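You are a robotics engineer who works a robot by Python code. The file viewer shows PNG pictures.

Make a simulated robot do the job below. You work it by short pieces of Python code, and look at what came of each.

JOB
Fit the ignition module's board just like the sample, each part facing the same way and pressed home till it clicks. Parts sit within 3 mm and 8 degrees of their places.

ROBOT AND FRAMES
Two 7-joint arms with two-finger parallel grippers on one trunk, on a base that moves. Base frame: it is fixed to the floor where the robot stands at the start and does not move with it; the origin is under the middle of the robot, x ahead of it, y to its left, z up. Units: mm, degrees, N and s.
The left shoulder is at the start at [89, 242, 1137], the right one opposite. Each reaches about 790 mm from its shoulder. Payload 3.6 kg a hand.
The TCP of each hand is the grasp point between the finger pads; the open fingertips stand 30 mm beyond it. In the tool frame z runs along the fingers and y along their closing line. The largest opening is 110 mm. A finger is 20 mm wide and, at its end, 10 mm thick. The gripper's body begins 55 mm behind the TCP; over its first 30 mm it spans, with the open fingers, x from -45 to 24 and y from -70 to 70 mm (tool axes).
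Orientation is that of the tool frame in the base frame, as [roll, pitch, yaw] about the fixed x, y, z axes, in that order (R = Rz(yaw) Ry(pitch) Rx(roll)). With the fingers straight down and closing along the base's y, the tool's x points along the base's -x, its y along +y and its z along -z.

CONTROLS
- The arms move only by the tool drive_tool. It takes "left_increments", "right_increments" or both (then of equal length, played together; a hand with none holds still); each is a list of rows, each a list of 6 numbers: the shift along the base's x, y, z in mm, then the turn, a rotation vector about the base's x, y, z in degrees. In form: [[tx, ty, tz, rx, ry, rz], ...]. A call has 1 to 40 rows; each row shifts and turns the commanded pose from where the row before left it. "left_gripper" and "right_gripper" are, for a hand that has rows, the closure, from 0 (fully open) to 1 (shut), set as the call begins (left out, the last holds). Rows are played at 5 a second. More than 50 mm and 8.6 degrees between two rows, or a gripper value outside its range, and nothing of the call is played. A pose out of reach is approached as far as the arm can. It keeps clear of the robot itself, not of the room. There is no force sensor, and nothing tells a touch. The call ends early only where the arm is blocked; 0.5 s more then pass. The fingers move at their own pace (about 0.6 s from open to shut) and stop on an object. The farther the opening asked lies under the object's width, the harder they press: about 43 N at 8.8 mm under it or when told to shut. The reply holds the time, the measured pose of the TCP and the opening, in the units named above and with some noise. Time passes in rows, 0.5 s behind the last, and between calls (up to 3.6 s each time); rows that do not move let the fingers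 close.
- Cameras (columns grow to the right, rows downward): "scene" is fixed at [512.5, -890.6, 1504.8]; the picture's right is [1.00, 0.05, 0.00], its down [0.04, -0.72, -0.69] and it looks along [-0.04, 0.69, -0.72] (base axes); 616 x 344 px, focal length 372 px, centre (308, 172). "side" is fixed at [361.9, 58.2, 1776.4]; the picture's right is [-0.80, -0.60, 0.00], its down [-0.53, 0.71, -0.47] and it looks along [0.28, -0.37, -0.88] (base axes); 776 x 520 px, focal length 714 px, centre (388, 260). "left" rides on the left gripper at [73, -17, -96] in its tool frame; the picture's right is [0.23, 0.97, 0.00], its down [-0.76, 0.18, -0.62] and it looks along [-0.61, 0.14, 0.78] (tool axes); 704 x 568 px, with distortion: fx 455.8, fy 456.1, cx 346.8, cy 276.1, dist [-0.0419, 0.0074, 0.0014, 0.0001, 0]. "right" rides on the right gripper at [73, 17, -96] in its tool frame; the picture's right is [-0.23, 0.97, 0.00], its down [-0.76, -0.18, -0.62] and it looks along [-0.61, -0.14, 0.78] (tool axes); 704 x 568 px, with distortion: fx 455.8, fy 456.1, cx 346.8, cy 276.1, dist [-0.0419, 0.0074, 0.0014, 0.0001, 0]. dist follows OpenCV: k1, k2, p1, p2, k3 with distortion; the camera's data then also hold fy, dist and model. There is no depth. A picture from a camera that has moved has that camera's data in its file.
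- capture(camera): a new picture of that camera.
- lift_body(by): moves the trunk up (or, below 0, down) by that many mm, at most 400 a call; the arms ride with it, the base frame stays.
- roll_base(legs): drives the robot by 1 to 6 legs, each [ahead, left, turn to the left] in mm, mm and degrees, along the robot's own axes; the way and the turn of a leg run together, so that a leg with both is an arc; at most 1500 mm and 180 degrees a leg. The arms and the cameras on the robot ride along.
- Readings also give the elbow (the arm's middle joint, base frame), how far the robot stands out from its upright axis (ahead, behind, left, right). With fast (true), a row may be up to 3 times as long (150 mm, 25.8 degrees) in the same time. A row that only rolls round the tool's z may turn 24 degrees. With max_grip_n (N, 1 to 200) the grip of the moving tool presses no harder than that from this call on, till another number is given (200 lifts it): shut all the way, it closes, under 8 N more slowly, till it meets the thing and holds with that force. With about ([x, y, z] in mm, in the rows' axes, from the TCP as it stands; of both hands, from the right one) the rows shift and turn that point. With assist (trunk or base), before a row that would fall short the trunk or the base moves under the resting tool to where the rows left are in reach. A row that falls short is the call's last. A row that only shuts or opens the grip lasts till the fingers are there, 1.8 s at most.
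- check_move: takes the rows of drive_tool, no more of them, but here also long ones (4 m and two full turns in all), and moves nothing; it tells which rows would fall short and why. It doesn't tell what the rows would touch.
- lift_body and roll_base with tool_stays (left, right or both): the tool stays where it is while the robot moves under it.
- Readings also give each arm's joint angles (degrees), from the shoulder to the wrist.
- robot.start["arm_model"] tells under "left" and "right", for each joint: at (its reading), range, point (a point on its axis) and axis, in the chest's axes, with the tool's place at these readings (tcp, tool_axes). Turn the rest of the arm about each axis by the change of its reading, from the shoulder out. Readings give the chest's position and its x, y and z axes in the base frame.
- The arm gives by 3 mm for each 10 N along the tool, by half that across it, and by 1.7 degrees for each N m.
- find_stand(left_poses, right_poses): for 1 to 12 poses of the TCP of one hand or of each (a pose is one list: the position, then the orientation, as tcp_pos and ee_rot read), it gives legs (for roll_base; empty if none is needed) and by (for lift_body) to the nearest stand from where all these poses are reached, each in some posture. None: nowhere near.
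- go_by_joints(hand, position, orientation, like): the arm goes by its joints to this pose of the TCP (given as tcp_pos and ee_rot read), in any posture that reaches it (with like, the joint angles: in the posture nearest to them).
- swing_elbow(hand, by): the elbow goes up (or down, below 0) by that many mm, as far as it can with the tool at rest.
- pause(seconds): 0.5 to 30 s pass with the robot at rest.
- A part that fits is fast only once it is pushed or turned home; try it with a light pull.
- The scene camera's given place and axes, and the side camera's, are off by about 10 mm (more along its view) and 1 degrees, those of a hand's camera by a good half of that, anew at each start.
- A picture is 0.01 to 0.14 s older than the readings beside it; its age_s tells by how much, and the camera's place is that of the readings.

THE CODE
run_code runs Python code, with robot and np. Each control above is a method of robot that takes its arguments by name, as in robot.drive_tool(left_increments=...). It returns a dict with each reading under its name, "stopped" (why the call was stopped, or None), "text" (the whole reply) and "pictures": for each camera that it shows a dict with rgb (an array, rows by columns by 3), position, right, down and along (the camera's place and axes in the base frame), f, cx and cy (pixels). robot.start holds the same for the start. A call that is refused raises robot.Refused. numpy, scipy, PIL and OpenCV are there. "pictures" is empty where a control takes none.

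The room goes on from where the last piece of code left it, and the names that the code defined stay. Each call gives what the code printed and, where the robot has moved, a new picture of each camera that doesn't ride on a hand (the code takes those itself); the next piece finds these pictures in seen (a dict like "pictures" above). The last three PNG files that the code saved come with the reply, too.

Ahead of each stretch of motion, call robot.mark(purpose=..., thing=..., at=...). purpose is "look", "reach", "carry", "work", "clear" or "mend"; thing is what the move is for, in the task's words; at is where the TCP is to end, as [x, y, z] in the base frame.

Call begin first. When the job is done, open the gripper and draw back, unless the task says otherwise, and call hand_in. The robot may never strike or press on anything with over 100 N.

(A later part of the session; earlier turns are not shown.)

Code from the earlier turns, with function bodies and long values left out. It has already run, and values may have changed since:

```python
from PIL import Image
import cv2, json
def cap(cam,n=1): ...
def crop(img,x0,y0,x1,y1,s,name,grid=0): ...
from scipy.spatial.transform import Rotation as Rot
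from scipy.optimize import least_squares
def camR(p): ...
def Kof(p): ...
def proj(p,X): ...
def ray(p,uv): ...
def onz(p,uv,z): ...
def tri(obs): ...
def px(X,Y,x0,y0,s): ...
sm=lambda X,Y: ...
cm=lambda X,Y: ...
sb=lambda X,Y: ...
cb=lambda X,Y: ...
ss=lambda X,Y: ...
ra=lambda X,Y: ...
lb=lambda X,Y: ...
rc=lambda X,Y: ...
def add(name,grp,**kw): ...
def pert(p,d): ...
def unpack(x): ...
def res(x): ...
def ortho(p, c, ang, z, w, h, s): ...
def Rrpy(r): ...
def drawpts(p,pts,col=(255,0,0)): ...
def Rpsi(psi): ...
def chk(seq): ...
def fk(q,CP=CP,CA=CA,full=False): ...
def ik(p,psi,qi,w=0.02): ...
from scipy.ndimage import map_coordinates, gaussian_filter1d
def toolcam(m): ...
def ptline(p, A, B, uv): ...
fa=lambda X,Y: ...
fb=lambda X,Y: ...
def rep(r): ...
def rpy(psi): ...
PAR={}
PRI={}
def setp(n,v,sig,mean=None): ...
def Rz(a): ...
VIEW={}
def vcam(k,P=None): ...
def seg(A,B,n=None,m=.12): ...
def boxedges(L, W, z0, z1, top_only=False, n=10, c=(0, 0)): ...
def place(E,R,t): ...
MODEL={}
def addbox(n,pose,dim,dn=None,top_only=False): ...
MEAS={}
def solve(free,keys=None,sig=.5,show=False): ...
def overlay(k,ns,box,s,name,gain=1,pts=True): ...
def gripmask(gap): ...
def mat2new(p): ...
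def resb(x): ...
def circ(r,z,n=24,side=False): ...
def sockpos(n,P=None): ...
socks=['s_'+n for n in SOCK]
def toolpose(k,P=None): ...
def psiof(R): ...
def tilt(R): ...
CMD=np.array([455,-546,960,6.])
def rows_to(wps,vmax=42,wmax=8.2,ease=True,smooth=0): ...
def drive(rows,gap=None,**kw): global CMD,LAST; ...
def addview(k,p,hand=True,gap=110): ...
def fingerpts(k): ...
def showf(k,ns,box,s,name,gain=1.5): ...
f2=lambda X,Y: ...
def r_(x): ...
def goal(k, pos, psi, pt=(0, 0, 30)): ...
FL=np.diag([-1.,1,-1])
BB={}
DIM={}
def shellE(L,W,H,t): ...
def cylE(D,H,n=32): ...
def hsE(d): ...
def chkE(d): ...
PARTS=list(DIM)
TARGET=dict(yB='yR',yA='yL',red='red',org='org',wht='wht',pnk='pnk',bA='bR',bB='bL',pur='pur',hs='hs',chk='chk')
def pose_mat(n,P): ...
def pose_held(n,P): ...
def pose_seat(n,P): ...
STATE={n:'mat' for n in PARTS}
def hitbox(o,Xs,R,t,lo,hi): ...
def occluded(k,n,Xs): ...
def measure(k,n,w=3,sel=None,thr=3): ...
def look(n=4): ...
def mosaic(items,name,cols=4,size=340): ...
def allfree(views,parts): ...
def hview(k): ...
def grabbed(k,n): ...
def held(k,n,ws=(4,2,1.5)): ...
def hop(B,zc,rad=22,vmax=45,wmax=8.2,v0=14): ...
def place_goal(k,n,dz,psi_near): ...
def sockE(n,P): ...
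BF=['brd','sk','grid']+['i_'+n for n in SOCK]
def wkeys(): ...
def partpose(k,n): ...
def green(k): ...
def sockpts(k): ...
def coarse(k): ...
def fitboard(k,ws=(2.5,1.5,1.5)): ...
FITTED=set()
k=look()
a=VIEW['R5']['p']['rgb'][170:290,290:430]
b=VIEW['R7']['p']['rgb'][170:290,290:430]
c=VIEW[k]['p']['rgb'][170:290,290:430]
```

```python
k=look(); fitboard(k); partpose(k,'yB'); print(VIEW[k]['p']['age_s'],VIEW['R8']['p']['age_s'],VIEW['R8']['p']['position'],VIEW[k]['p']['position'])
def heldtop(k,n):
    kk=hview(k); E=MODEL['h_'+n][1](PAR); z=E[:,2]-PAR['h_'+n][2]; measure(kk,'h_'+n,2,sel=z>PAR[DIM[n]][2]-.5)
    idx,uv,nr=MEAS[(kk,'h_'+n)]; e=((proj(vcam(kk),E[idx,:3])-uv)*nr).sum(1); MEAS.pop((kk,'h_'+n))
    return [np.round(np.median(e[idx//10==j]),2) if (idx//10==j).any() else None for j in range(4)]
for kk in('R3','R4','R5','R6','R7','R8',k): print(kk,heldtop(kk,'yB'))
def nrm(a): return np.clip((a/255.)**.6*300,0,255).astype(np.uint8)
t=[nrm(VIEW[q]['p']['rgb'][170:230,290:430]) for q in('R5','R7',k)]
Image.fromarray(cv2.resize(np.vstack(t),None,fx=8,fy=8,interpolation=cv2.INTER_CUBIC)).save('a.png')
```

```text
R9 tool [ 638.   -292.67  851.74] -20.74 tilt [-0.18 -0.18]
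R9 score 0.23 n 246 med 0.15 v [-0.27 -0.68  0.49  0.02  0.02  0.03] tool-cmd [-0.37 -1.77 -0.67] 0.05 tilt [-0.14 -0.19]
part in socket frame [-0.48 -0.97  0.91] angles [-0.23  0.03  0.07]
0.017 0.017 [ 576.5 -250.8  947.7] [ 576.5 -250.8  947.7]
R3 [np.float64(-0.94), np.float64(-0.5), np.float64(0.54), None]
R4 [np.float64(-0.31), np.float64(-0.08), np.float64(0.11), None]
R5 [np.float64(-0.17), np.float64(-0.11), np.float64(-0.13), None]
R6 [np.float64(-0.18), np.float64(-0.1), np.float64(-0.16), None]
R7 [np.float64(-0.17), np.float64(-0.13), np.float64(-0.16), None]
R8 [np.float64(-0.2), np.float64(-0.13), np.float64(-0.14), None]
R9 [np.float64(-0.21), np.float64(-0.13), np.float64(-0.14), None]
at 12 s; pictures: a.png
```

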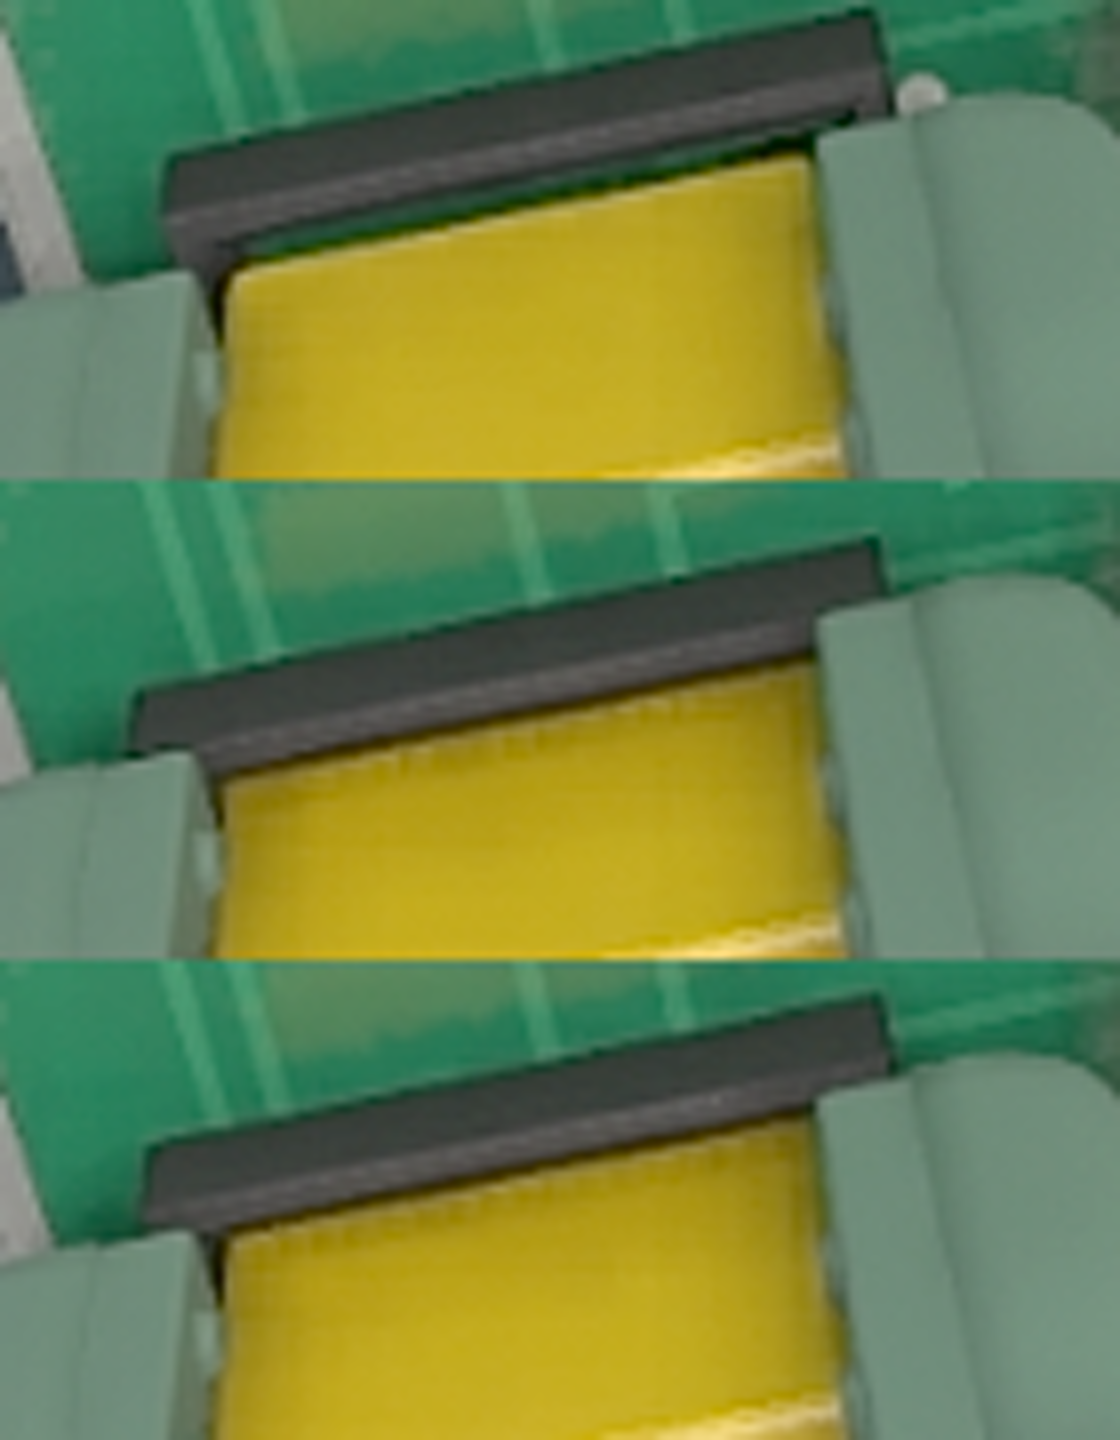

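```python
robot.mark(purpose='mend',thing='yellow capacitor',at=[638,-291,853.5])
r=drive([[0,0,-1.8,0,0,0]])
STATE['yB']='seat'
r=drive([[0,0,0,0,0,0],[0,0,1.5,0,0,0],[0,0,2.,0,0,0]],gap=28); k=look(); fitboard(k)
def fitseat(k,n,ws=(5,2.5,1.5)):
    E=MODEL['b_'+n][1](PAR); z=E[:,2]-E[:,2].min()
    for w in ws:
        measure(k,'b_'+n,w,sel=z>6); solve(['b_'+n],keys=[q for q in MEAS if q[1]=='b_'+n],sig=.3)
    print('seat',n,PAR['b_'+n])
setp('b_yB',[0,0,0,0,0,0],[.3,.2,3,.5,.5,2])
fitseat(k,'yB'); overlay(k,socks+['b_yB'],(270,140,450,290),8,'a.png',1.5)
```

```text
t 12.9 cmd [ 638.04 -290.93  849.76  -20.8 ] tcp [639.4, -291.9, 850.4] rot [-179.9, 0.2, 159.2] gap 20.9 stopped None
t 14.0 cmd [ 638.04 -290.93  853.26  -20.8 ] tcp [637.8, -292.5, 852.9] rot [-179.9, 0.2, 159.1] gap 27.9 stopped None
R10 tool [ 637.81 -293.31  852.45] -20.75 tilt [-0.14 -0.13]
R10 score 0.22 n 245 med 0.11 v [-0.65 -0.33 -0.38 -0.01  0.04  0.01] tool-cmd [-0.94 -2.57 -0.71] 0.07 tilt [-0.12 -0.16]
seat yB [ 0.25 -0.13  1.13  0.37  0.12  0.28]
at 14 s; pictures: scene, side, a.png
```

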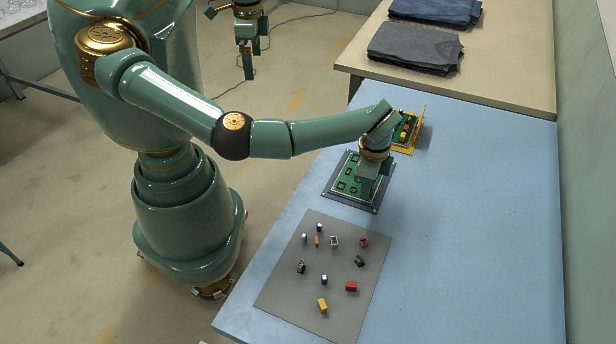

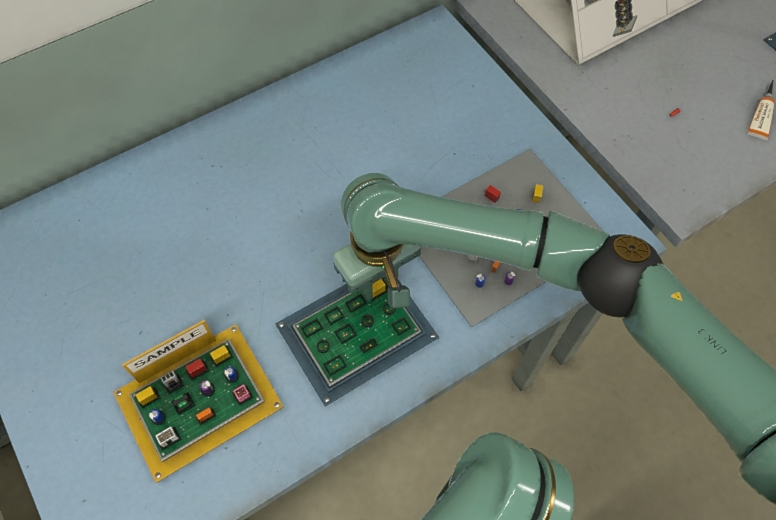

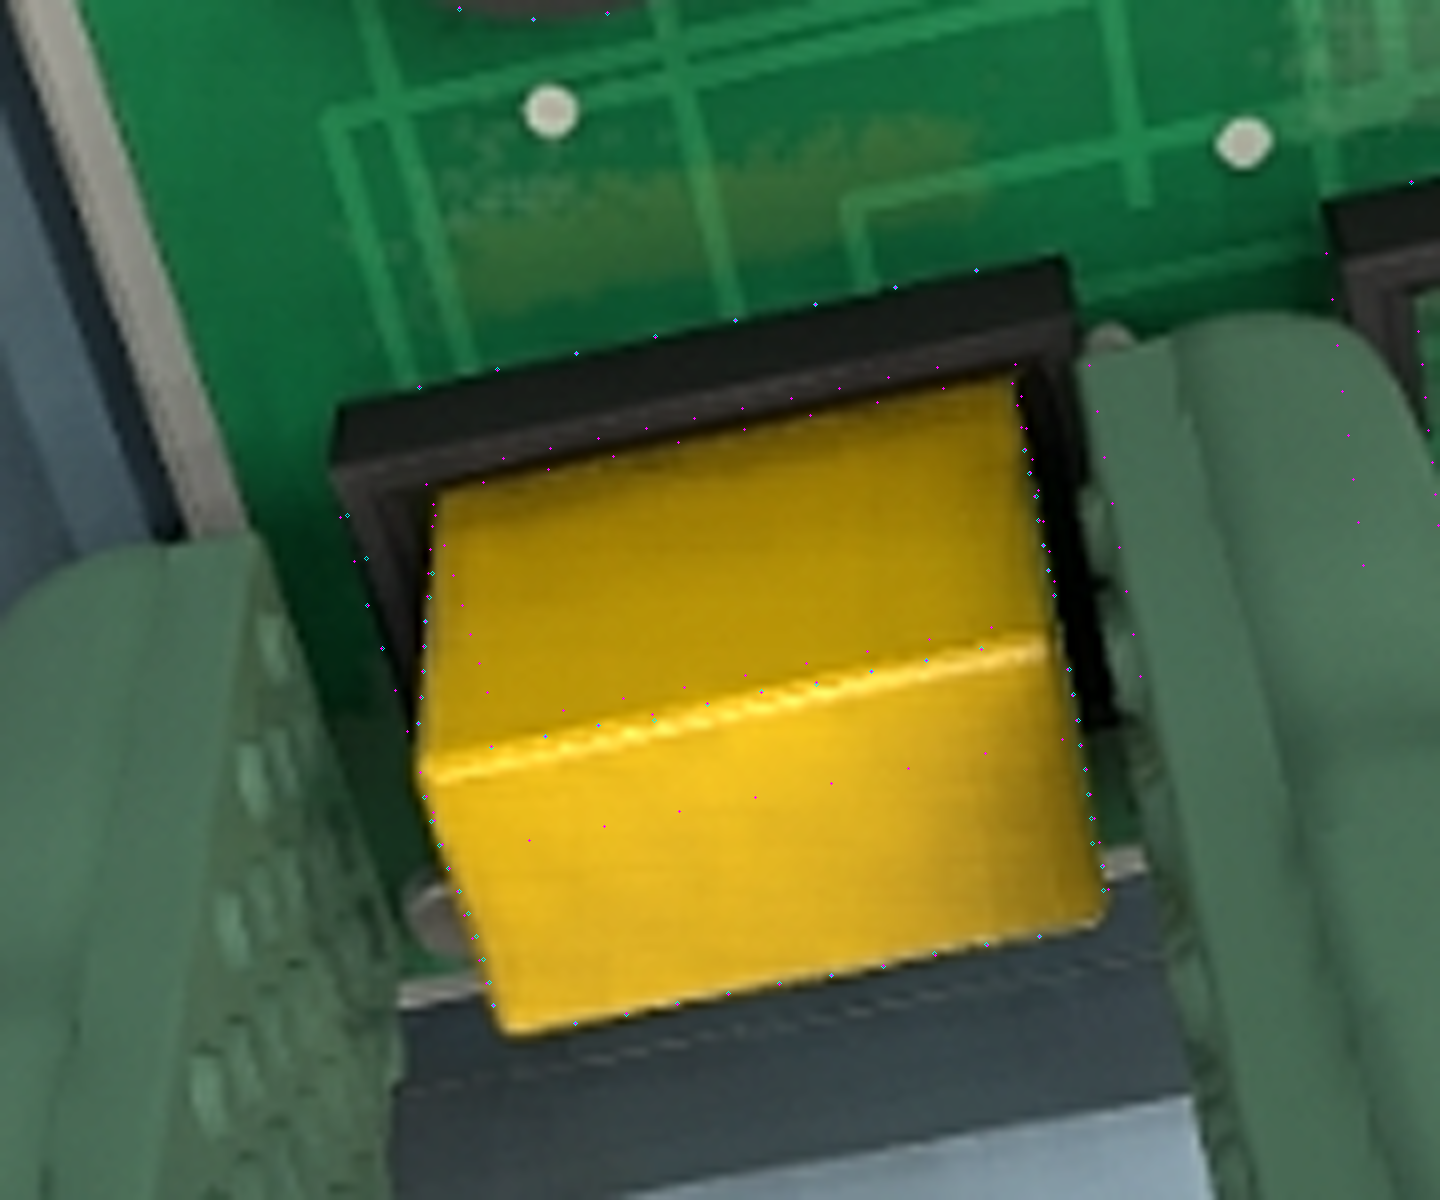

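```python
Rs,ts=pose_seat('yB',PAR); p,R=toolpose(k); print('part in hand frame',(R@FL).T@(ts-p))
g=goal(k,[ts[0],ts[1],p[2]-30],psiof(R)); dg=g-CMD; print(dg)
r=drive([[dg[0],dg[1],0,0,0,0],[0]*6,[0]*6],gap=0,max_grip_n=35)
STATE['yB']='held'
k=look(); fitboard(k)
p,R=toolpose(k); t=(R@FL).T@(ts-p); setp('h_yB',np.r_[t,0,0,90],[2,2,.1,.3,.3,2])
def held(k,n,ws=(4,2,1.5),zmin=-1):
    kk=hview(k)
    for w in ws:
        E=MODEL['h_'+n][1](PAR); measure(kk,'h_'+n,w,sel=E[:,2]-PAR['h_'+n][2]>zmin); solve(['h_'+n],keys=[(kk,'h_'+n)],sig=.3)
    print('held',n,PAR['h_'+n]); return kk
held(k,'yB',zmin=6); partpose(k,'yB'); print(heldtop(k,'yB')); k0=k
robot.mark(purpose='work',thing='yellow capacitor',at=[638,-291,851.5])
r=drive([[0,0,-3,0,0,0]]*3+[[0]*6]); k=look(); fitboard(k); partpose(k,'yB'); print(heldtop(k,'yB'))
def strip(ks,name='a.png',box=(290,160,430,290),s=4):
    t=[nrm(VIEW[q]['p']['rgb'][box[1]:box[3],box[0]:box[2]]) for q in ks]
    Image.fromarray(cv2.resize(np.hstack(t),None,fx=s,fy=s,interpolation=cv2.INTER_CUBIC)).save(name)
strip([k0,k],s=5)
```

```text
part in hand frame [ -0.19   1.38 -37.88]
[ 0.34  1.34 -0.    0.  ]
t 14.7 cmd [ 638.37 -289.59  853.26  -20.8 ] tcp [638.2, -290.9, 853.9] rot [-179.9, 0.1, 159.1] gap 21.0 stopped None
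R11 tool [ 638.88 -292.45  853.69] -20.78 tilt [-0.15 -0.07]
R11 score 0.22 n 248 med 0.13 v [-0.4  -1.25 -0.14  0.03  0.06 -0.07] tool-cmd [-0.56 -2.47 -0.28] 0.11 tilt [-0.13 -0.05]
held yB [  0.22   0.14 -38.32   0.02   0.03  89.77]
part in socket frame [ 0.58 -0.62  1.13] angles [-0.06  0.09  0.05]
[np.float64(0.01), np.float64(-0.21), np.float64(0.05), None]
t 15.6 cmd [ 638.37 -289.59  844.26  -20.8 ] tcp [639.0, -291.4, 851.7] rot [-179.8, 0.3, 159.1] gap 21.0 stopped None
R12 tool [ 639.56 -291.65  852.19] -20.79 tilt [-0.38  0.  ]
R12 score 0.22 n 249 med 0.14 v [-1.66 -1.68 -0.28 -0.01  0.02  0.12] tool-cmd [-0.94 -2.58  7.11] -0.07 tilt [-0.31 -0.06]
part in socket frame [ 0.23 -0.36 -0.48] angles [-0.14  0.26 -0.14]
[np.float64(0.03), np.float64(-0.22), np.float64(0.03), None]
at 16 s; pictures: scene, side, a.png
```

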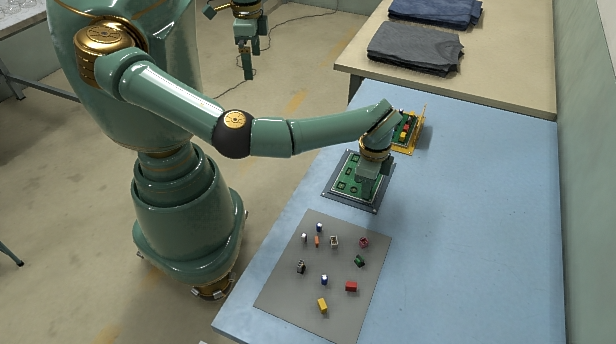

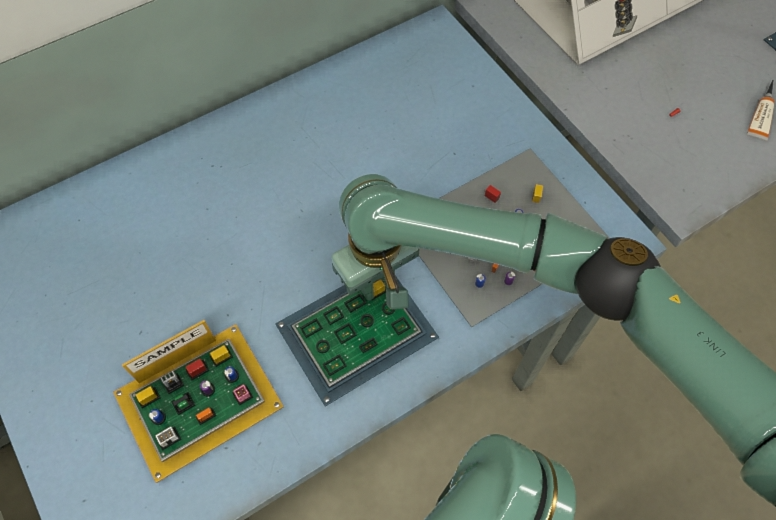

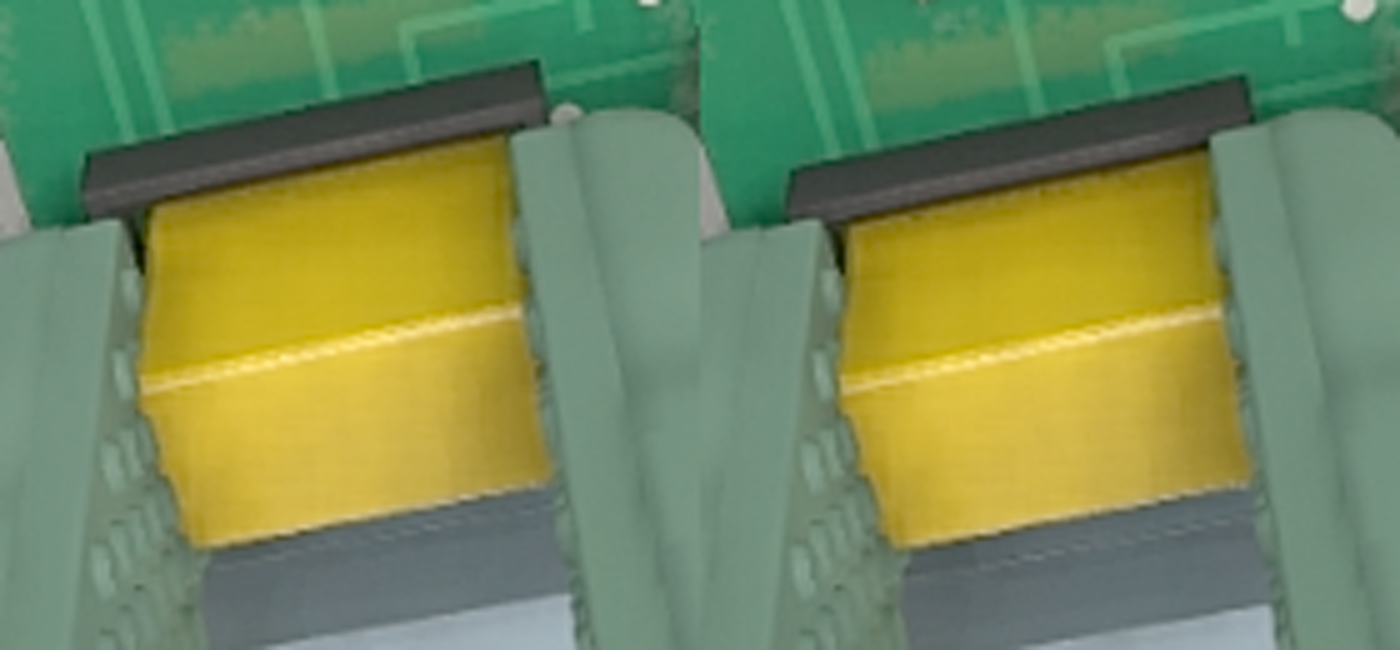

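```python
r=drive([[0,0,7.5,0,0,0],[0,0,2.2,0,0,0],[0]*6]); k=look(); fitboard(k); partpose(k,'yB'); print(heldtop(k,'yB'))
```

```text
t 16.5 cmd [ 638.37 -289.59  853.96  -20.8 ] tcp [640.8, -291.3, 853.3] rot [-179.6, 0.1, 159.1] gap 21.0 stopped None
R13 tool [ 639.01 -291.5   852.95] -20.74 tilt [-0.62  0.11]
R13 score 0.22 n 248 med 0.17 v [-1.7  -1.3   0.42  0.13  0.11  0.35] tool-cmd [-0.98 -2.59 -2.31] -0.14 tilt [-0.3   0.05]
part in socket frame [ 0.18 -0.26 -0.2 ] angles [-0.04  0.28 -0.21]
[np.float64(0.08), np.float64(-0.2), np.float64(0.05), None]
at 17 s; pictures: scene, side
```

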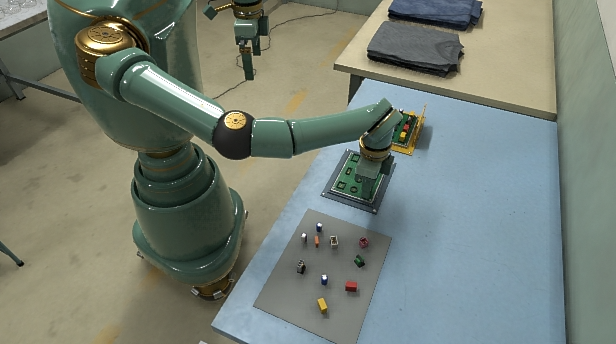

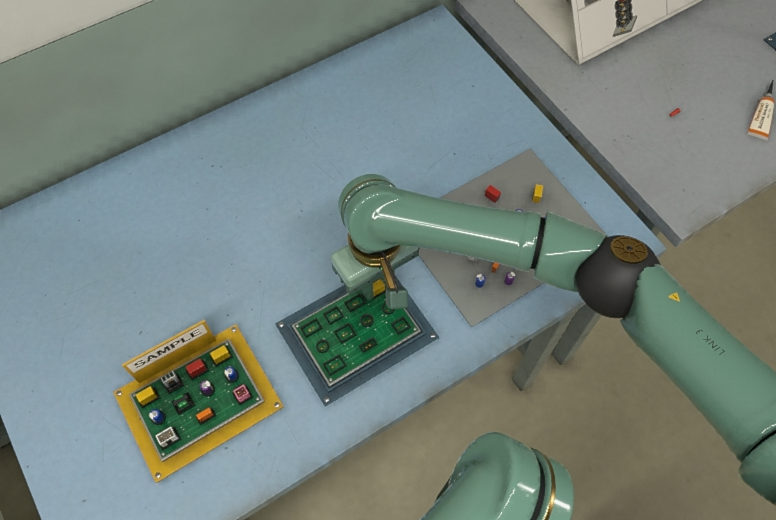

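```python
import copy
SAVE=copy.deepcopy((PAR,PRI))
PRI['v_R2']=(np.zeros(6),np.array([1.2,1.5,1.5,.15,.15,.15])); PRI['v_R1']=(np.zeros(6),np.array([1.2,1.5,1.5,.15,.15,.15]))
MV=['R0','R1','R2','R3']
# mat edge level free of the level the parts stand on
setp('dmat',[0.],[1.5])
MODEL['mat']=(['mat','zm','dmat'],lambda P:place(boxedges(P['mat'][3],P['mat'][4],0,0,True,40),Rz(P['mat'][2]),np.r_[P['mat'][:2],P['zm']+P['dmat']]))
BV=['R4','R5','R6','R7','R10','R11','R12','R13']
fr=allfree(MV+BV,PARTS)+BF+['v_L0','v_C0','dmat']
ks=[q for q in wkeys() if q[0] not in('R8','R9') and q[1][:2]!='b_']
solve(fr,keys=ks)
def summ():
    for f in ['zm','dmat','mat','brd','grid','sk','mount','d_y','d_red']+['v_'+v for v in MV+BV[:3]]: print(f,PAR[f])
    for v in MV: print(v,toolpose(v)[0])
summ()
PRI['zm']=(np.array([PAR['brd'][3]-11.2]),np.array([.3])); PRI['brd']=(PAR['brd'].copy(),np.array([10,10,3,.3]))
solve(fr,keys=ks); print(); summ()
print(toolpose('R3')[0][2]-PAR['zm'], toolpose('R6')[0][2]-PAR['brd'][3]-1.4)
```

```text
zm [799.74]
dmat [-1.85]
mat [ 548.   -497.78  -20.99  213.11  273.46]
brd [ 627.76 -229.41   68.95  813.55]
grid [37.16 33.07]
sk [4.57 2.75 1.25]
mount [-5.1  -4.67 11.97  0.27 -0.02  0.05]
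d_y [21.78 11.94 19.57]
d_red [21.95 12.   19.41]
v_R0 [-0.55 -0.02 -0.34 -0.08  0.05  0.07]
v_R1 [ 1.13  1.18 -0.63  0.23 -0.03  0.05]
v_R2 [-0.25 -0.42  0.67 -0.   -0.04  0.06]
v_R3 [-0.04 -0.    0.41 -0.02 -0.08 -0.1 ]
v_R4 [ 0.81  0.95 -0.02 -0.09  0.02 -0.03]
v_R5 [ 0.63  0.24 -1.13 -0.01 -0.    0.1 ]
v_R6 [-0.28 -0.67  0.54 -0.02  0.01 -0.08]
R0 [ 309.01 -481.93 1149.78]
R1 [ 455.07 -548.99  960.9 ]
R2 [ 465.35 -550.79  864.47]
R3 [ 464.75 -552.02  836.19]

zm [801.96]
dmat [-2.2]
mat [ 548.66 -497.5   -20.91  213.04  273.04]
brd [ 628.55 -229.58   69.03  813.9 ]
grid [37.27 33.17]
sk [4.6  2.74 1.25]
mount [-4.9  -3.64 11.68  0.22  0.02 -0.01]
d_y [21.75 11.91 19.5 ]
d_red [21.93 11.97 19.36]
v_R0 [-0.34 -0.02 -0.35 -0.09  0.03  0.04]
v_R1 [ 1.22  1.49 -1.17  0.22 -0.02  0.05]
v_R2 [-0.15  0.13  0.01 -0.01 -0.02  0.06]
v_R3 [ 0.02  0.52 -0.25 -0.05 -0.05 -0.09]
v_R4 [ 0.76  0.88  0.08 -0.09  0.02 -0.03]
v_R5 [ 0.59  0.16 -1.01 -0.   -0.01  0.1 ]
v_R6 [-0.33 -0.75  0.68 -0.01  0.   -0.09]
R0 [ 309.8  -481.65 1150.73]
R1 [ 455.74 -548.67  962.47]
R2 [ 466.13 -550.46  866.26]
R3 [ 465.54 -551.7   838.  ]
[36.04] 35.31238742471894
at 17 s; pictures: none, as the robot has not moved
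```

```python
def hop(B,zc,rad=22,vmax=46,wmax=8.3):
    A=CMD.copy(); B=np.array(B,float); zc=max(zc,A[2],B[2]); D=np.linalg.norm(B[:2]-A[:2]); e=np.r_[(B[:2]-A[:2])/max(D,1e-6),0]
    A1=np.r_[A[:2],zc]; B1=np.r_[B[:2],zc]; ra=min(rad,zc-A[2]); rb=min(rad,zc-B[2]); rh=min(2*rad,D/2); t=np.linspace(0,1,30)[:,None]
    bez=lambda a,b,c:(1-t)**2*a+2*t*(1-t)*b+t*t*c
    mid=np.vstack([bez(A1-[0,0,ra],A1,A1+e*rh),(A1+e*rh)*(1-t)+(B1-e*rh)*t,bez(B1-e*rh,B1,B1-[0,0,rb])])
    s=np.r_[0,np.cumsum(np.linalg.norm(np.diff(mid[:,:2],axis=0),axis=1))]; ps=A[3]+(B[3]-A[3])*s/max(s[-1],1e-6)
    W=np.vstack([A,np.c_[mid,ps],B]); dW=np.diff(W,axis=0)
    dl=np.maximum(np.linalg.norm(dW[:,:3],axis=1)/vmax,np.abs(dW[:,3])/wmax)+1e-9; s=np.r_[0,np.cumsum(dl)]
    a=[.25,.5,.75]; b=[.7,.4,.17,.03]; n=max(0,int(np.ceil(s[-1]-sum(a)-sum(b)))); wt=np.array(a+[1]*n+b)
    tt=np.r_[0,np.cumsum(wt)]/wt.sum()*s[-1]; Pp=np.stack([np.interp(tt,s,W[:,i]) for i in range(4)],1)
    return [[float(a[0]),float(a[1]),float(a[2]),0.,0.,float(a[3])] for a in np.diff(Pp,axis=0)]
def down(g,wt=(.3,.35,.24,.09,.02),lat=(.6,.4)):
    d=np.array(g)-CMD; rows=[]
    for i,w in enumerate(wt):
        l=lat[i] if i<len(lat) else 0; rows.append([float(d[0]*l),float(d[1]*l),float(d[2]*w),0.,0.,float(d[3]*l)])
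    return rows
NAME=dict(yB='yellow capacitor',yA='second yellow capacitor',red='red capacitor',org='orange capacitor',wht='white connector',pnk='pink connector',bA='blue capacitor',bB='second blue capacitor',pur='purple capacitor',hs='heat sink',chk='green choke')
def height(n): return float(BB[n](PAR[DIM[n]])[2])
def release(n,gap):
    robot.mark(purpose='clear',thing=NAME[n],at=[float(CMD[0]),float(CMD[1]),float(CMD[2]+30)])
    r=drive([[0]*6],gap=gap); STATE[n]='seat'; assert r['right_finger_gap']>gap-1.5
    k=look(); fitboard(k); setp('b_'+n,[0,0,0,0,0,180 if n=='pur' else 0],[.3,.3,2,.5,.5,3]); fitseat(k,n); return k
OFFM=np.array([-1,-1.1,.5,-.1]); OFFB=np.array([1.,-1.7,.3,0])
TIP=dict(yA=10,red=10,org=8.5,wht=9.5,pnk=9.5,bA=10,bB=10,pur=10,hs=12,chk=10)
def topick(n,psi,zc=896):
    tgt=np.r_[PAR[n][:2],PAR['zm']+height(n)+12+30,psi]-OFFM; rows=hop(tgt,zc)
    c=robot.check_move(right_increments=rows)['text']; print(len(rows),c); assert 'every row' in c
    robot.mark(purpose='reach',thing=NAME[n],at=[float(PAR[n][0]),float(PAR[n][1]),float(PAR['zm'][0]+TIP[n]+30)])
    drive(rows); return look()
k=release('yB',29); FITTED.add('yB'); kr=k
k=topick('chk',PAR['chk'][2]-90)
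onmat=lambda:[n for n in PARTS if STATE[n]=='mat']
overlay(k,['mat']+onmat(),(0,0,704,480),2,'a.png',1.3)
```

```text
t 17.4 cmd [ 638.37 -289.59  853.96  -20.8 ] tcp [638.2, -290.5, 854.4] rot [-180.0, 0.1, 159.1] gap 28.7 stopped None
R14 tool [ 639.71 -291.59  855.07] -20.79 tilt [-0.14 -0.09]
R14 score 0.22 n 261 med 0.1 v [-0.65 -0.01 -0.4  -0.02 -0.08 -0.04] tool-cmd [ 0.7  -2.56  1.45] -0.01 tilt [-0.22 -0.06]
seat yB [ 0.31  0.41  1.04 -0.13  0.05  0.32]
12 every row is in reach
t 20.2 cmd [ 618.27 -478.02  862.87   32.15] tcp [618.9, -477.7, 862.6] rot [179.9, 0.1, -148.1] gap 28.7 stopped None
R15 tool [ 620.17 -480.76  862.57] 32.12 tilt [ 0.03 -0.31]
at 20 s; pictures: scene, side, a.png
```

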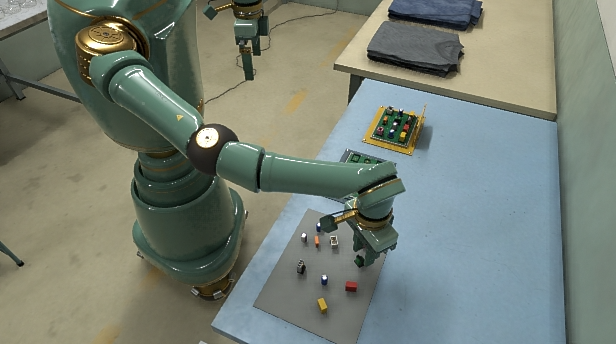

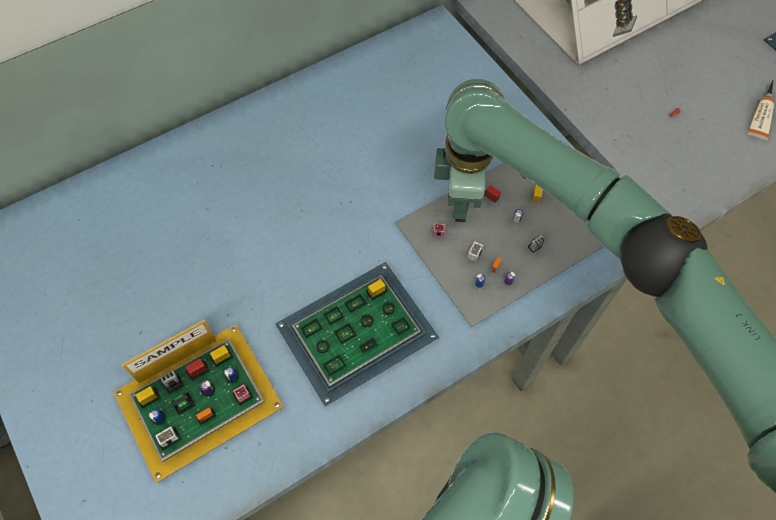

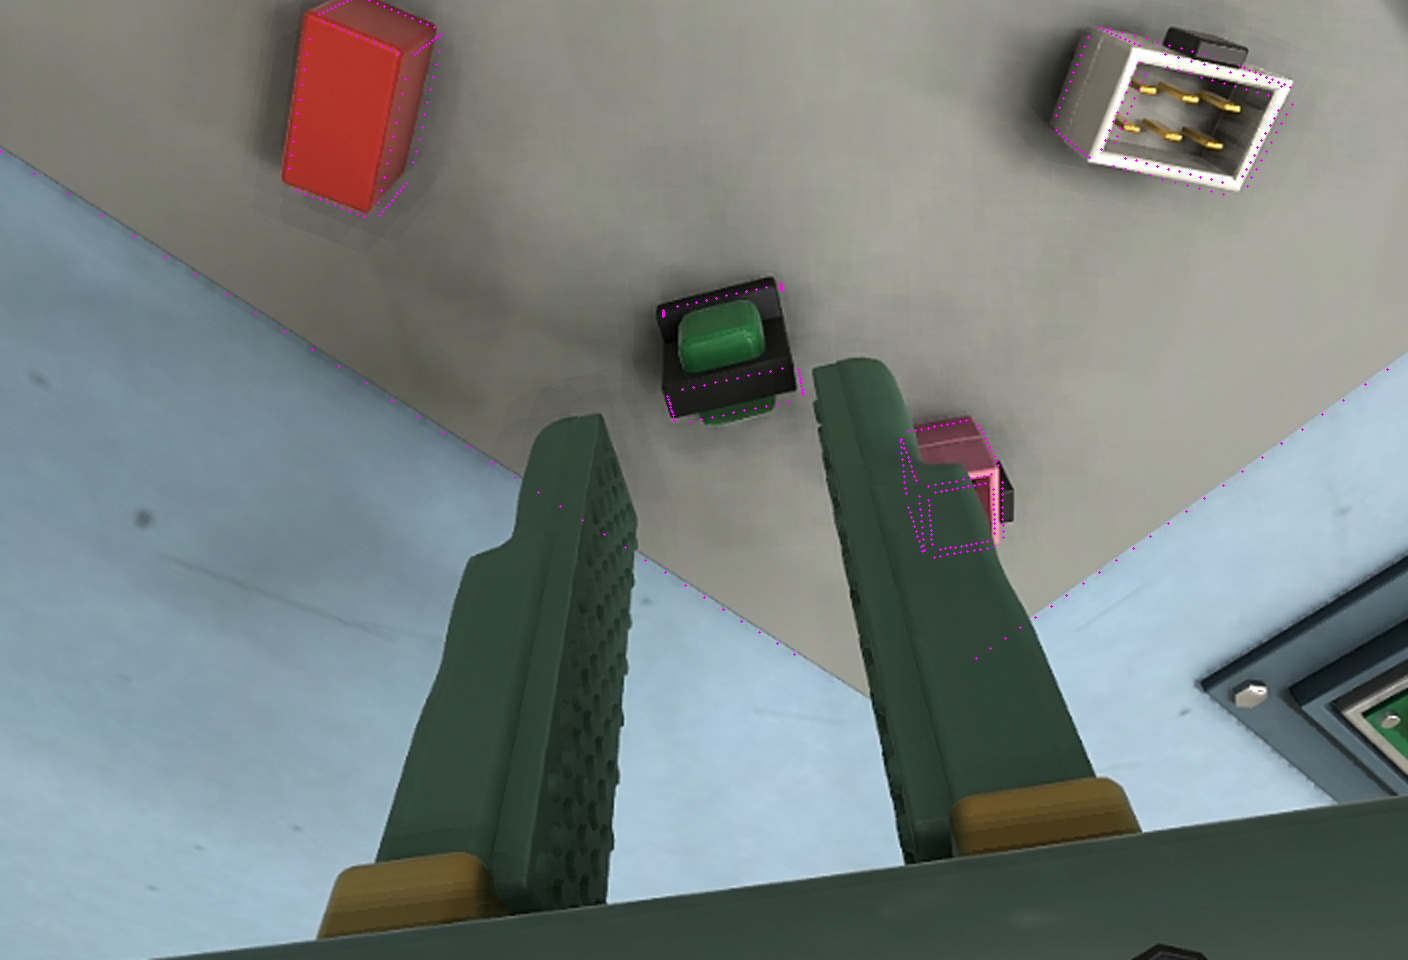

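```python
def grads(k):
    v=VIEW[k]
    if 'gx' not in v:
        a=cv2.GaussianBlur(np.sqrt(v['lab']+5)*16,(0,0),1.); v['gx']=cv2.Sobel(a,cv2.CV_32F,1,0)/8; v['gy']=cv2.Sobel(a,cv2.CV_32F,0,1)/8
    return v['gx'],v['gy']
def coarse2(k,objs,rng_=4,zr=2):
    PAR['v_'+k]=np.zeros(6); c=vcam(k); Ps=[];Ts=[]
    for n in objs:
        E=MODEL[n][1](PAR); to=c['position']-E[:,:3]; to/=np.linalg.norm(to,axis=1,keepdims=True)
        vis=(np.maximum((E[:,6:9]*to).sum(1),(E[:,9:12]*to).sum(1))>.1)&(to@c['along']<-.6)&~occluded(k,n,E[:,:3]); Ps.append(E[vis,:3]); Ts.append(E[vis,3:6])
    Pp=np.vstack(Ps);T=np.vstack(Ts); u=proj(c,Pp); ok=(u[:,0]>15)&(u[:,0]<690)&(u[:,1]>15); Pp,T,u=Pp[ok],T[ok],u[ok]
    t=proj(c,Pp+T*.5)-u; t/=np.linalg.norm(t,axis=1,keepdims=True); nr=np.c_[-t[:,1],t[:,0]]; gx,gy=grads(k); best=(-1,None)
    for dz in np.arange(-zr,zr+.1,1):
        for dx in np.arange(-rng_,rng_+.1,.4):
            for dy in np.arange(-rng_,rng_+.1,.4):
                dd=np.array([dx,dy,dz]); a=np.clip(np.round(proj(c,Pp-dd)).astype(int),0,[703,567])
                sc=np.minimum(np.linalg.norm(gx[a[:,1],a[:,0]]*nr[:,:1]+gy[a[:,1],a[:,0]]*nr[:,1:],axis=1),15).mean()
                if sc>best[0]: best=(sc,dd)
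    PAR['v_'+k][:3]=camR(VIEW[k]['p']).T@best[1]; return best
def fitmat(k,full=True):
    objs=['mat']+[n for n in PARTS if VIEW[k]['state'][n]=='mat']; b=coarse2(k,objs)
    if k not in MV: MV.append(k)
    for w in(3,2):
        for n in objs: measure(k,n,w)
        solve(['v_'+k],keys=[q for q in MEAS if q[0]==k],sig=.6)
    if full:
        for it in range(2):
            solve(allfree(MV,PARTS)+['dmat'],keys=[q for q in wkeys() if q[1] in PARTS+['mat']])
            for n in objs: measure(k,n,1.5)
    p,R=toolpose(k); print(k,'score',round(b[0],1),b[1],'v',PAR['v_'+k],'tool-cmd',p-VIEW[k]['cmd'][:3],round((psiof(R)-VIEW[k]['cmd'][3]+180)%360-180,2),'tilt',tilt(R),'mount',PAR['mount'],'zm',PAR['zm'])
fitmat(k); print(PAR['chk'],PAR['d_chk'],PAR['d_wht'],PAR['wht'])
mosaic([(k,'chk'),(k,'wht'),(k,'red')],'a.png',3,500)
```

```text
R15 score 10.7 [0.4 1.2 0. ] v [ 0.61 -0.21  0.2   0.01 -0.09  0.01] tool-cmd [ 2.29 -2.07  0.24] -0.15 tilt [-0.17 -0.19] mount [-4.6  -2.28 11.42  0.39 -0.09 -0.02] zm [802.3]
[ 616.72 -479.86  122.94] [19.88 15.98  3.   20.31  5.99 19.52] [22.07 14.06 18.24  1.43] [ 560.85 -436.38   99.18]
at 20 s; pictures: a.png
```

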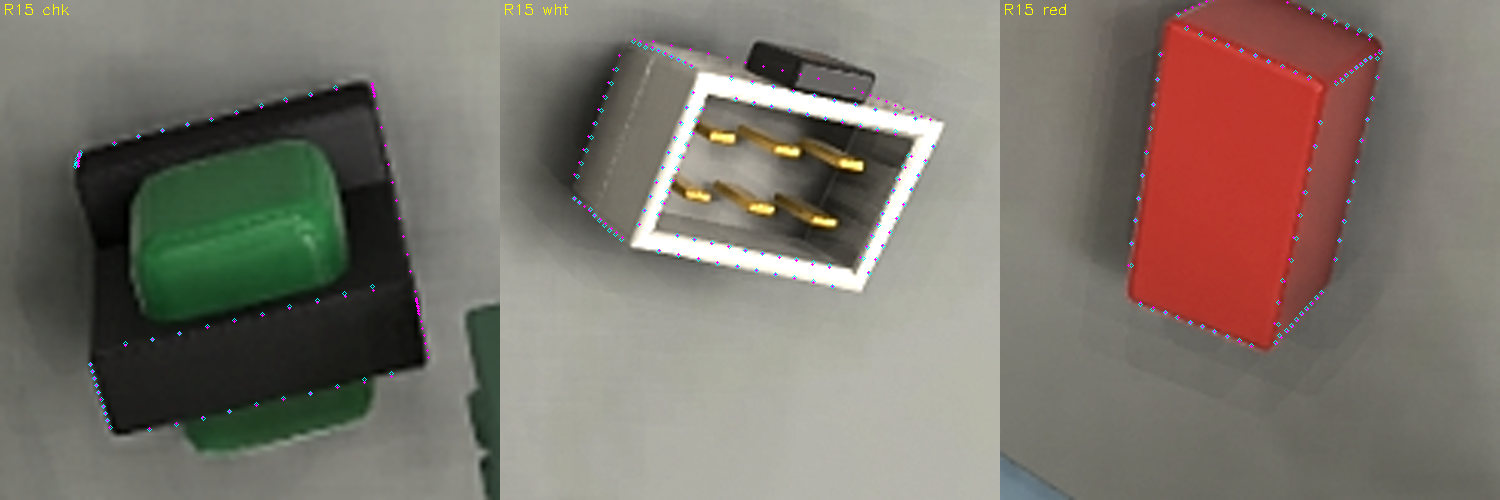

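```python
def predict(k,kp,sig=.5):
    # prior for view k from view kp and the commanded step
    p,R=toolpose(kp); dc=VIEW[k]['cmd']-VIEW[kp]['cmd']; p2=p+dc[:3]; R2=Rz(dc[3])@R
    def f(v):
        P=dict(PAR); P['v_'+k]=v; a,B=toolpose(k,P); return np.r_[a-p2,Rot.from_matrix(B@R2.T).as_rotvec(degrees=True)]
    v=least_squares(f,np.zeros(6)).x; setp('v_'+k,v,[sig,sig,sig,.12,.12,.12])
WID=dict(yA=22,red=12,org=19,wht=22,pnk=16,bA=13,bB=13,pur=13,hs=18,chk=20)
def grasp(k,n,psi,gap,force=35):
    g=goal(k,np.r_[PAR[n][:2],PAR['zm']+TIP[n]],psi); print('step',g-CMD)
    drive(down(g),gap=gap); r=drive([[0]*6],gap=0,max_grip_n=force)
    k2=look(); predict(k2,k); objs=['mat']+[m for m in PARTS if STATE[m]=='mat' and m!=n]
    for w in(3,2):
        for m in objs: measure(k2,m,w)
        if any(q[0]==k2 for q in MEAS): solve(['v_'+k2],keys=[q for q in MEAS if q[0]==k2],sig=.5)
    p,R=toolpose(k2); print('tool-cmd',p-CMD[:3],'v-prior',PAR['v_'+k2]-PRI['v_'+k2][0])
    kk=grabbed(k2,n); overlay(kk,['h_'+n],(290,150,430,300),7,'a.png',1.8); return k2
k=grasp(k,'chk',PAR['chk'][2]-90,32)
```

```text
step [ -3.94   0.32 -20.81   0.95]
t 21.5 cmd [ 614.33 -477.7   842.06   33.1 ] tcp [615.3, -479.5, 841.0] rot [-180.0, 0.1, -147.0] gap 31.8 stopped None
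t 22.3 cmd [ 614.33 -477.7   842.06   33.1 ] tcp [615.4, -479.4, 841.5] rot [179.9, 0.0, -147.0] gap 18.7 stopped None
R16 tool [ 617.25 -481.47  843.96] 32.95 tilt [-0.05 -0.04]
tool-cmd [ 2.83 -2.13 -0.5 ] v-prior [-0.83 -0.06  0.88  0.01  0.28 -0.07]
expected [ -0.45   0.27 -39.25   0.     0.    89.77]
held chk [ -0.61   0.13 -39.29  -0.1   -0.69  90.08]
at 22 s; pictures: scene, side, a.png
```

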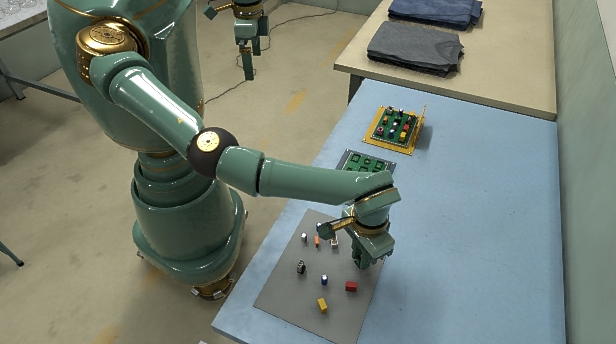

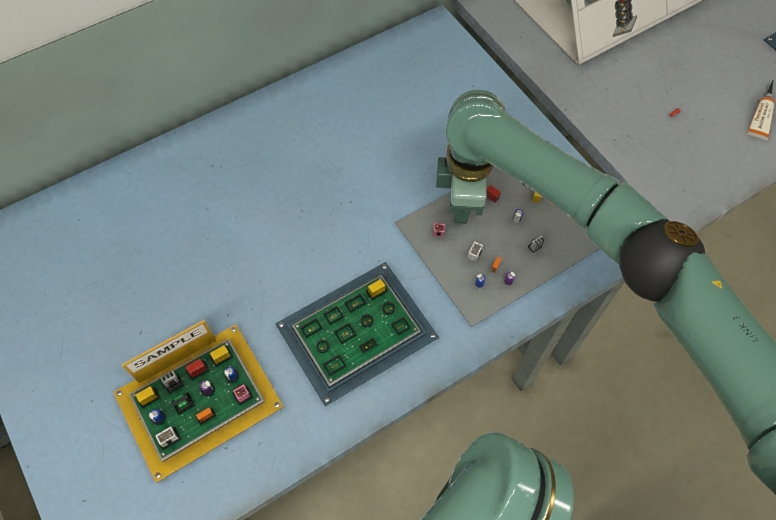

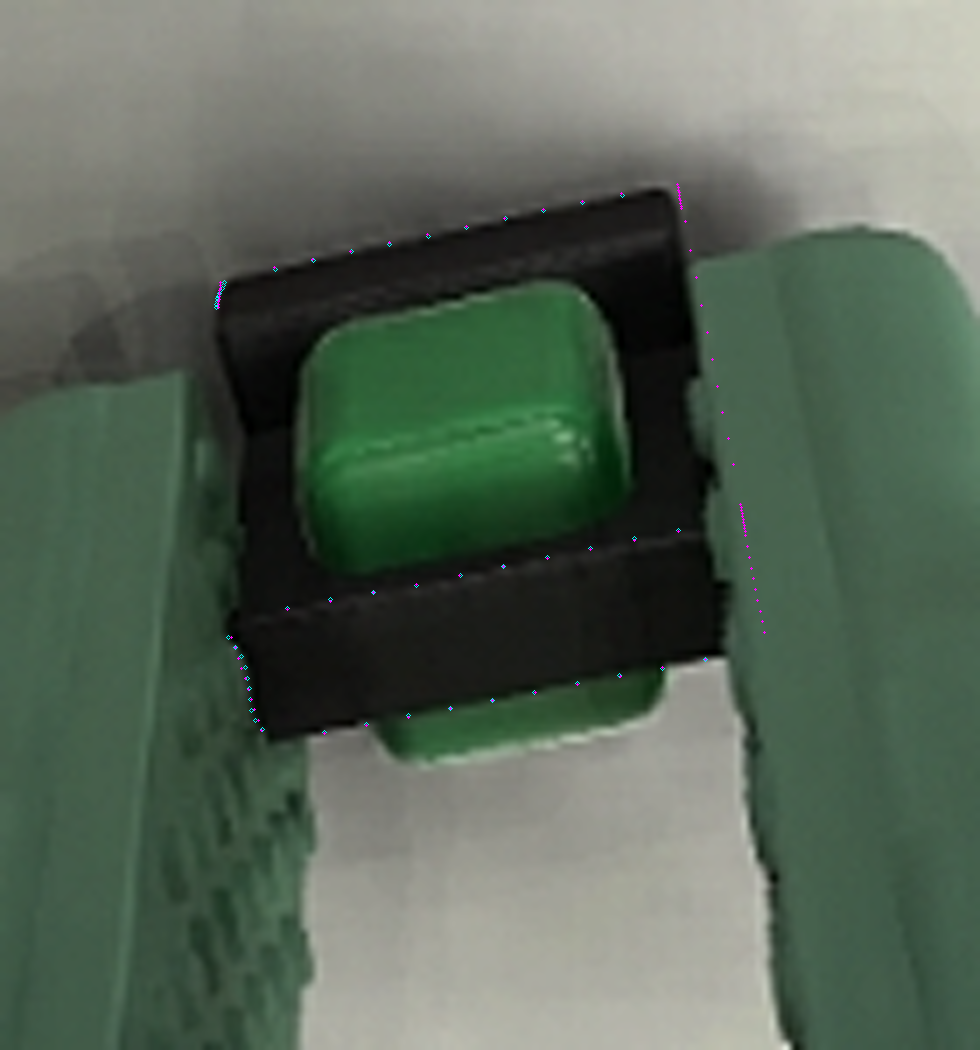

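```python
OFFB=np.array([1.1,-1.7,.7,0])
def carry(n,psi_near,dz=10,zc=896,offb=None):
    h=PAR['h_'+n]; psi=PAR['brd'][2]+(180 if n=='pur' else 0)-h[5]; psi=psi_near+(psi-psi_near+180)%360-180
    pos=sockpos(TARGET[n])+[0,0,dz]-Rz(psi)@h[:3]; rows=hop(np.r_[pos,psi]-(OFFB if offb is None else offb),zc)
    c=robot.check_move(right_increments=rows)['text']; print(len(rows),c); assert 'every row' in c
    robot.mark(purpose='carry',thing=NAME[n],at=[float(v) for v in pos-[0,0,dz]])
    drive(rows); k=look(); fitboard(k); kk=held(k,n); partpose(k,n)
    overlay(k,socks,(130,0,600,330),3,'a.png',1.5); overlay(kk,['h_'+n],(290,150,430,300),6,'b.png',1.8); return k
k=carry('chk',-21)
```

```text
13 every row is in reach
t 25.2 cmd [ 634.64 -210.82  862.49  -21.04] tcp [634.2, -212.3, 862.2] rot [179.8, -0.2, 159.1] gap 18.7 stopped None
R17 tool [ 636.21 -214.62  864.92] -20.95 tilt [0.17 0.17]
R17 score 0.19 n 445 med 0.22 v [ 0.17 -2.54 -0.85 -0.18 -0.04 -0.03] tool-cmd [-0.21 -2.48  1.76] 0.09 tilt [0.02 0.05]
held chk [ -0.57   0.15 -39.28   0.28  -0.25  90.37]
part in socket frame [-1.18  0.94 11.07] angles [-0.2  -0.28  0.37]
at 25 s; pictures: scene, side, a.png, b.png
```

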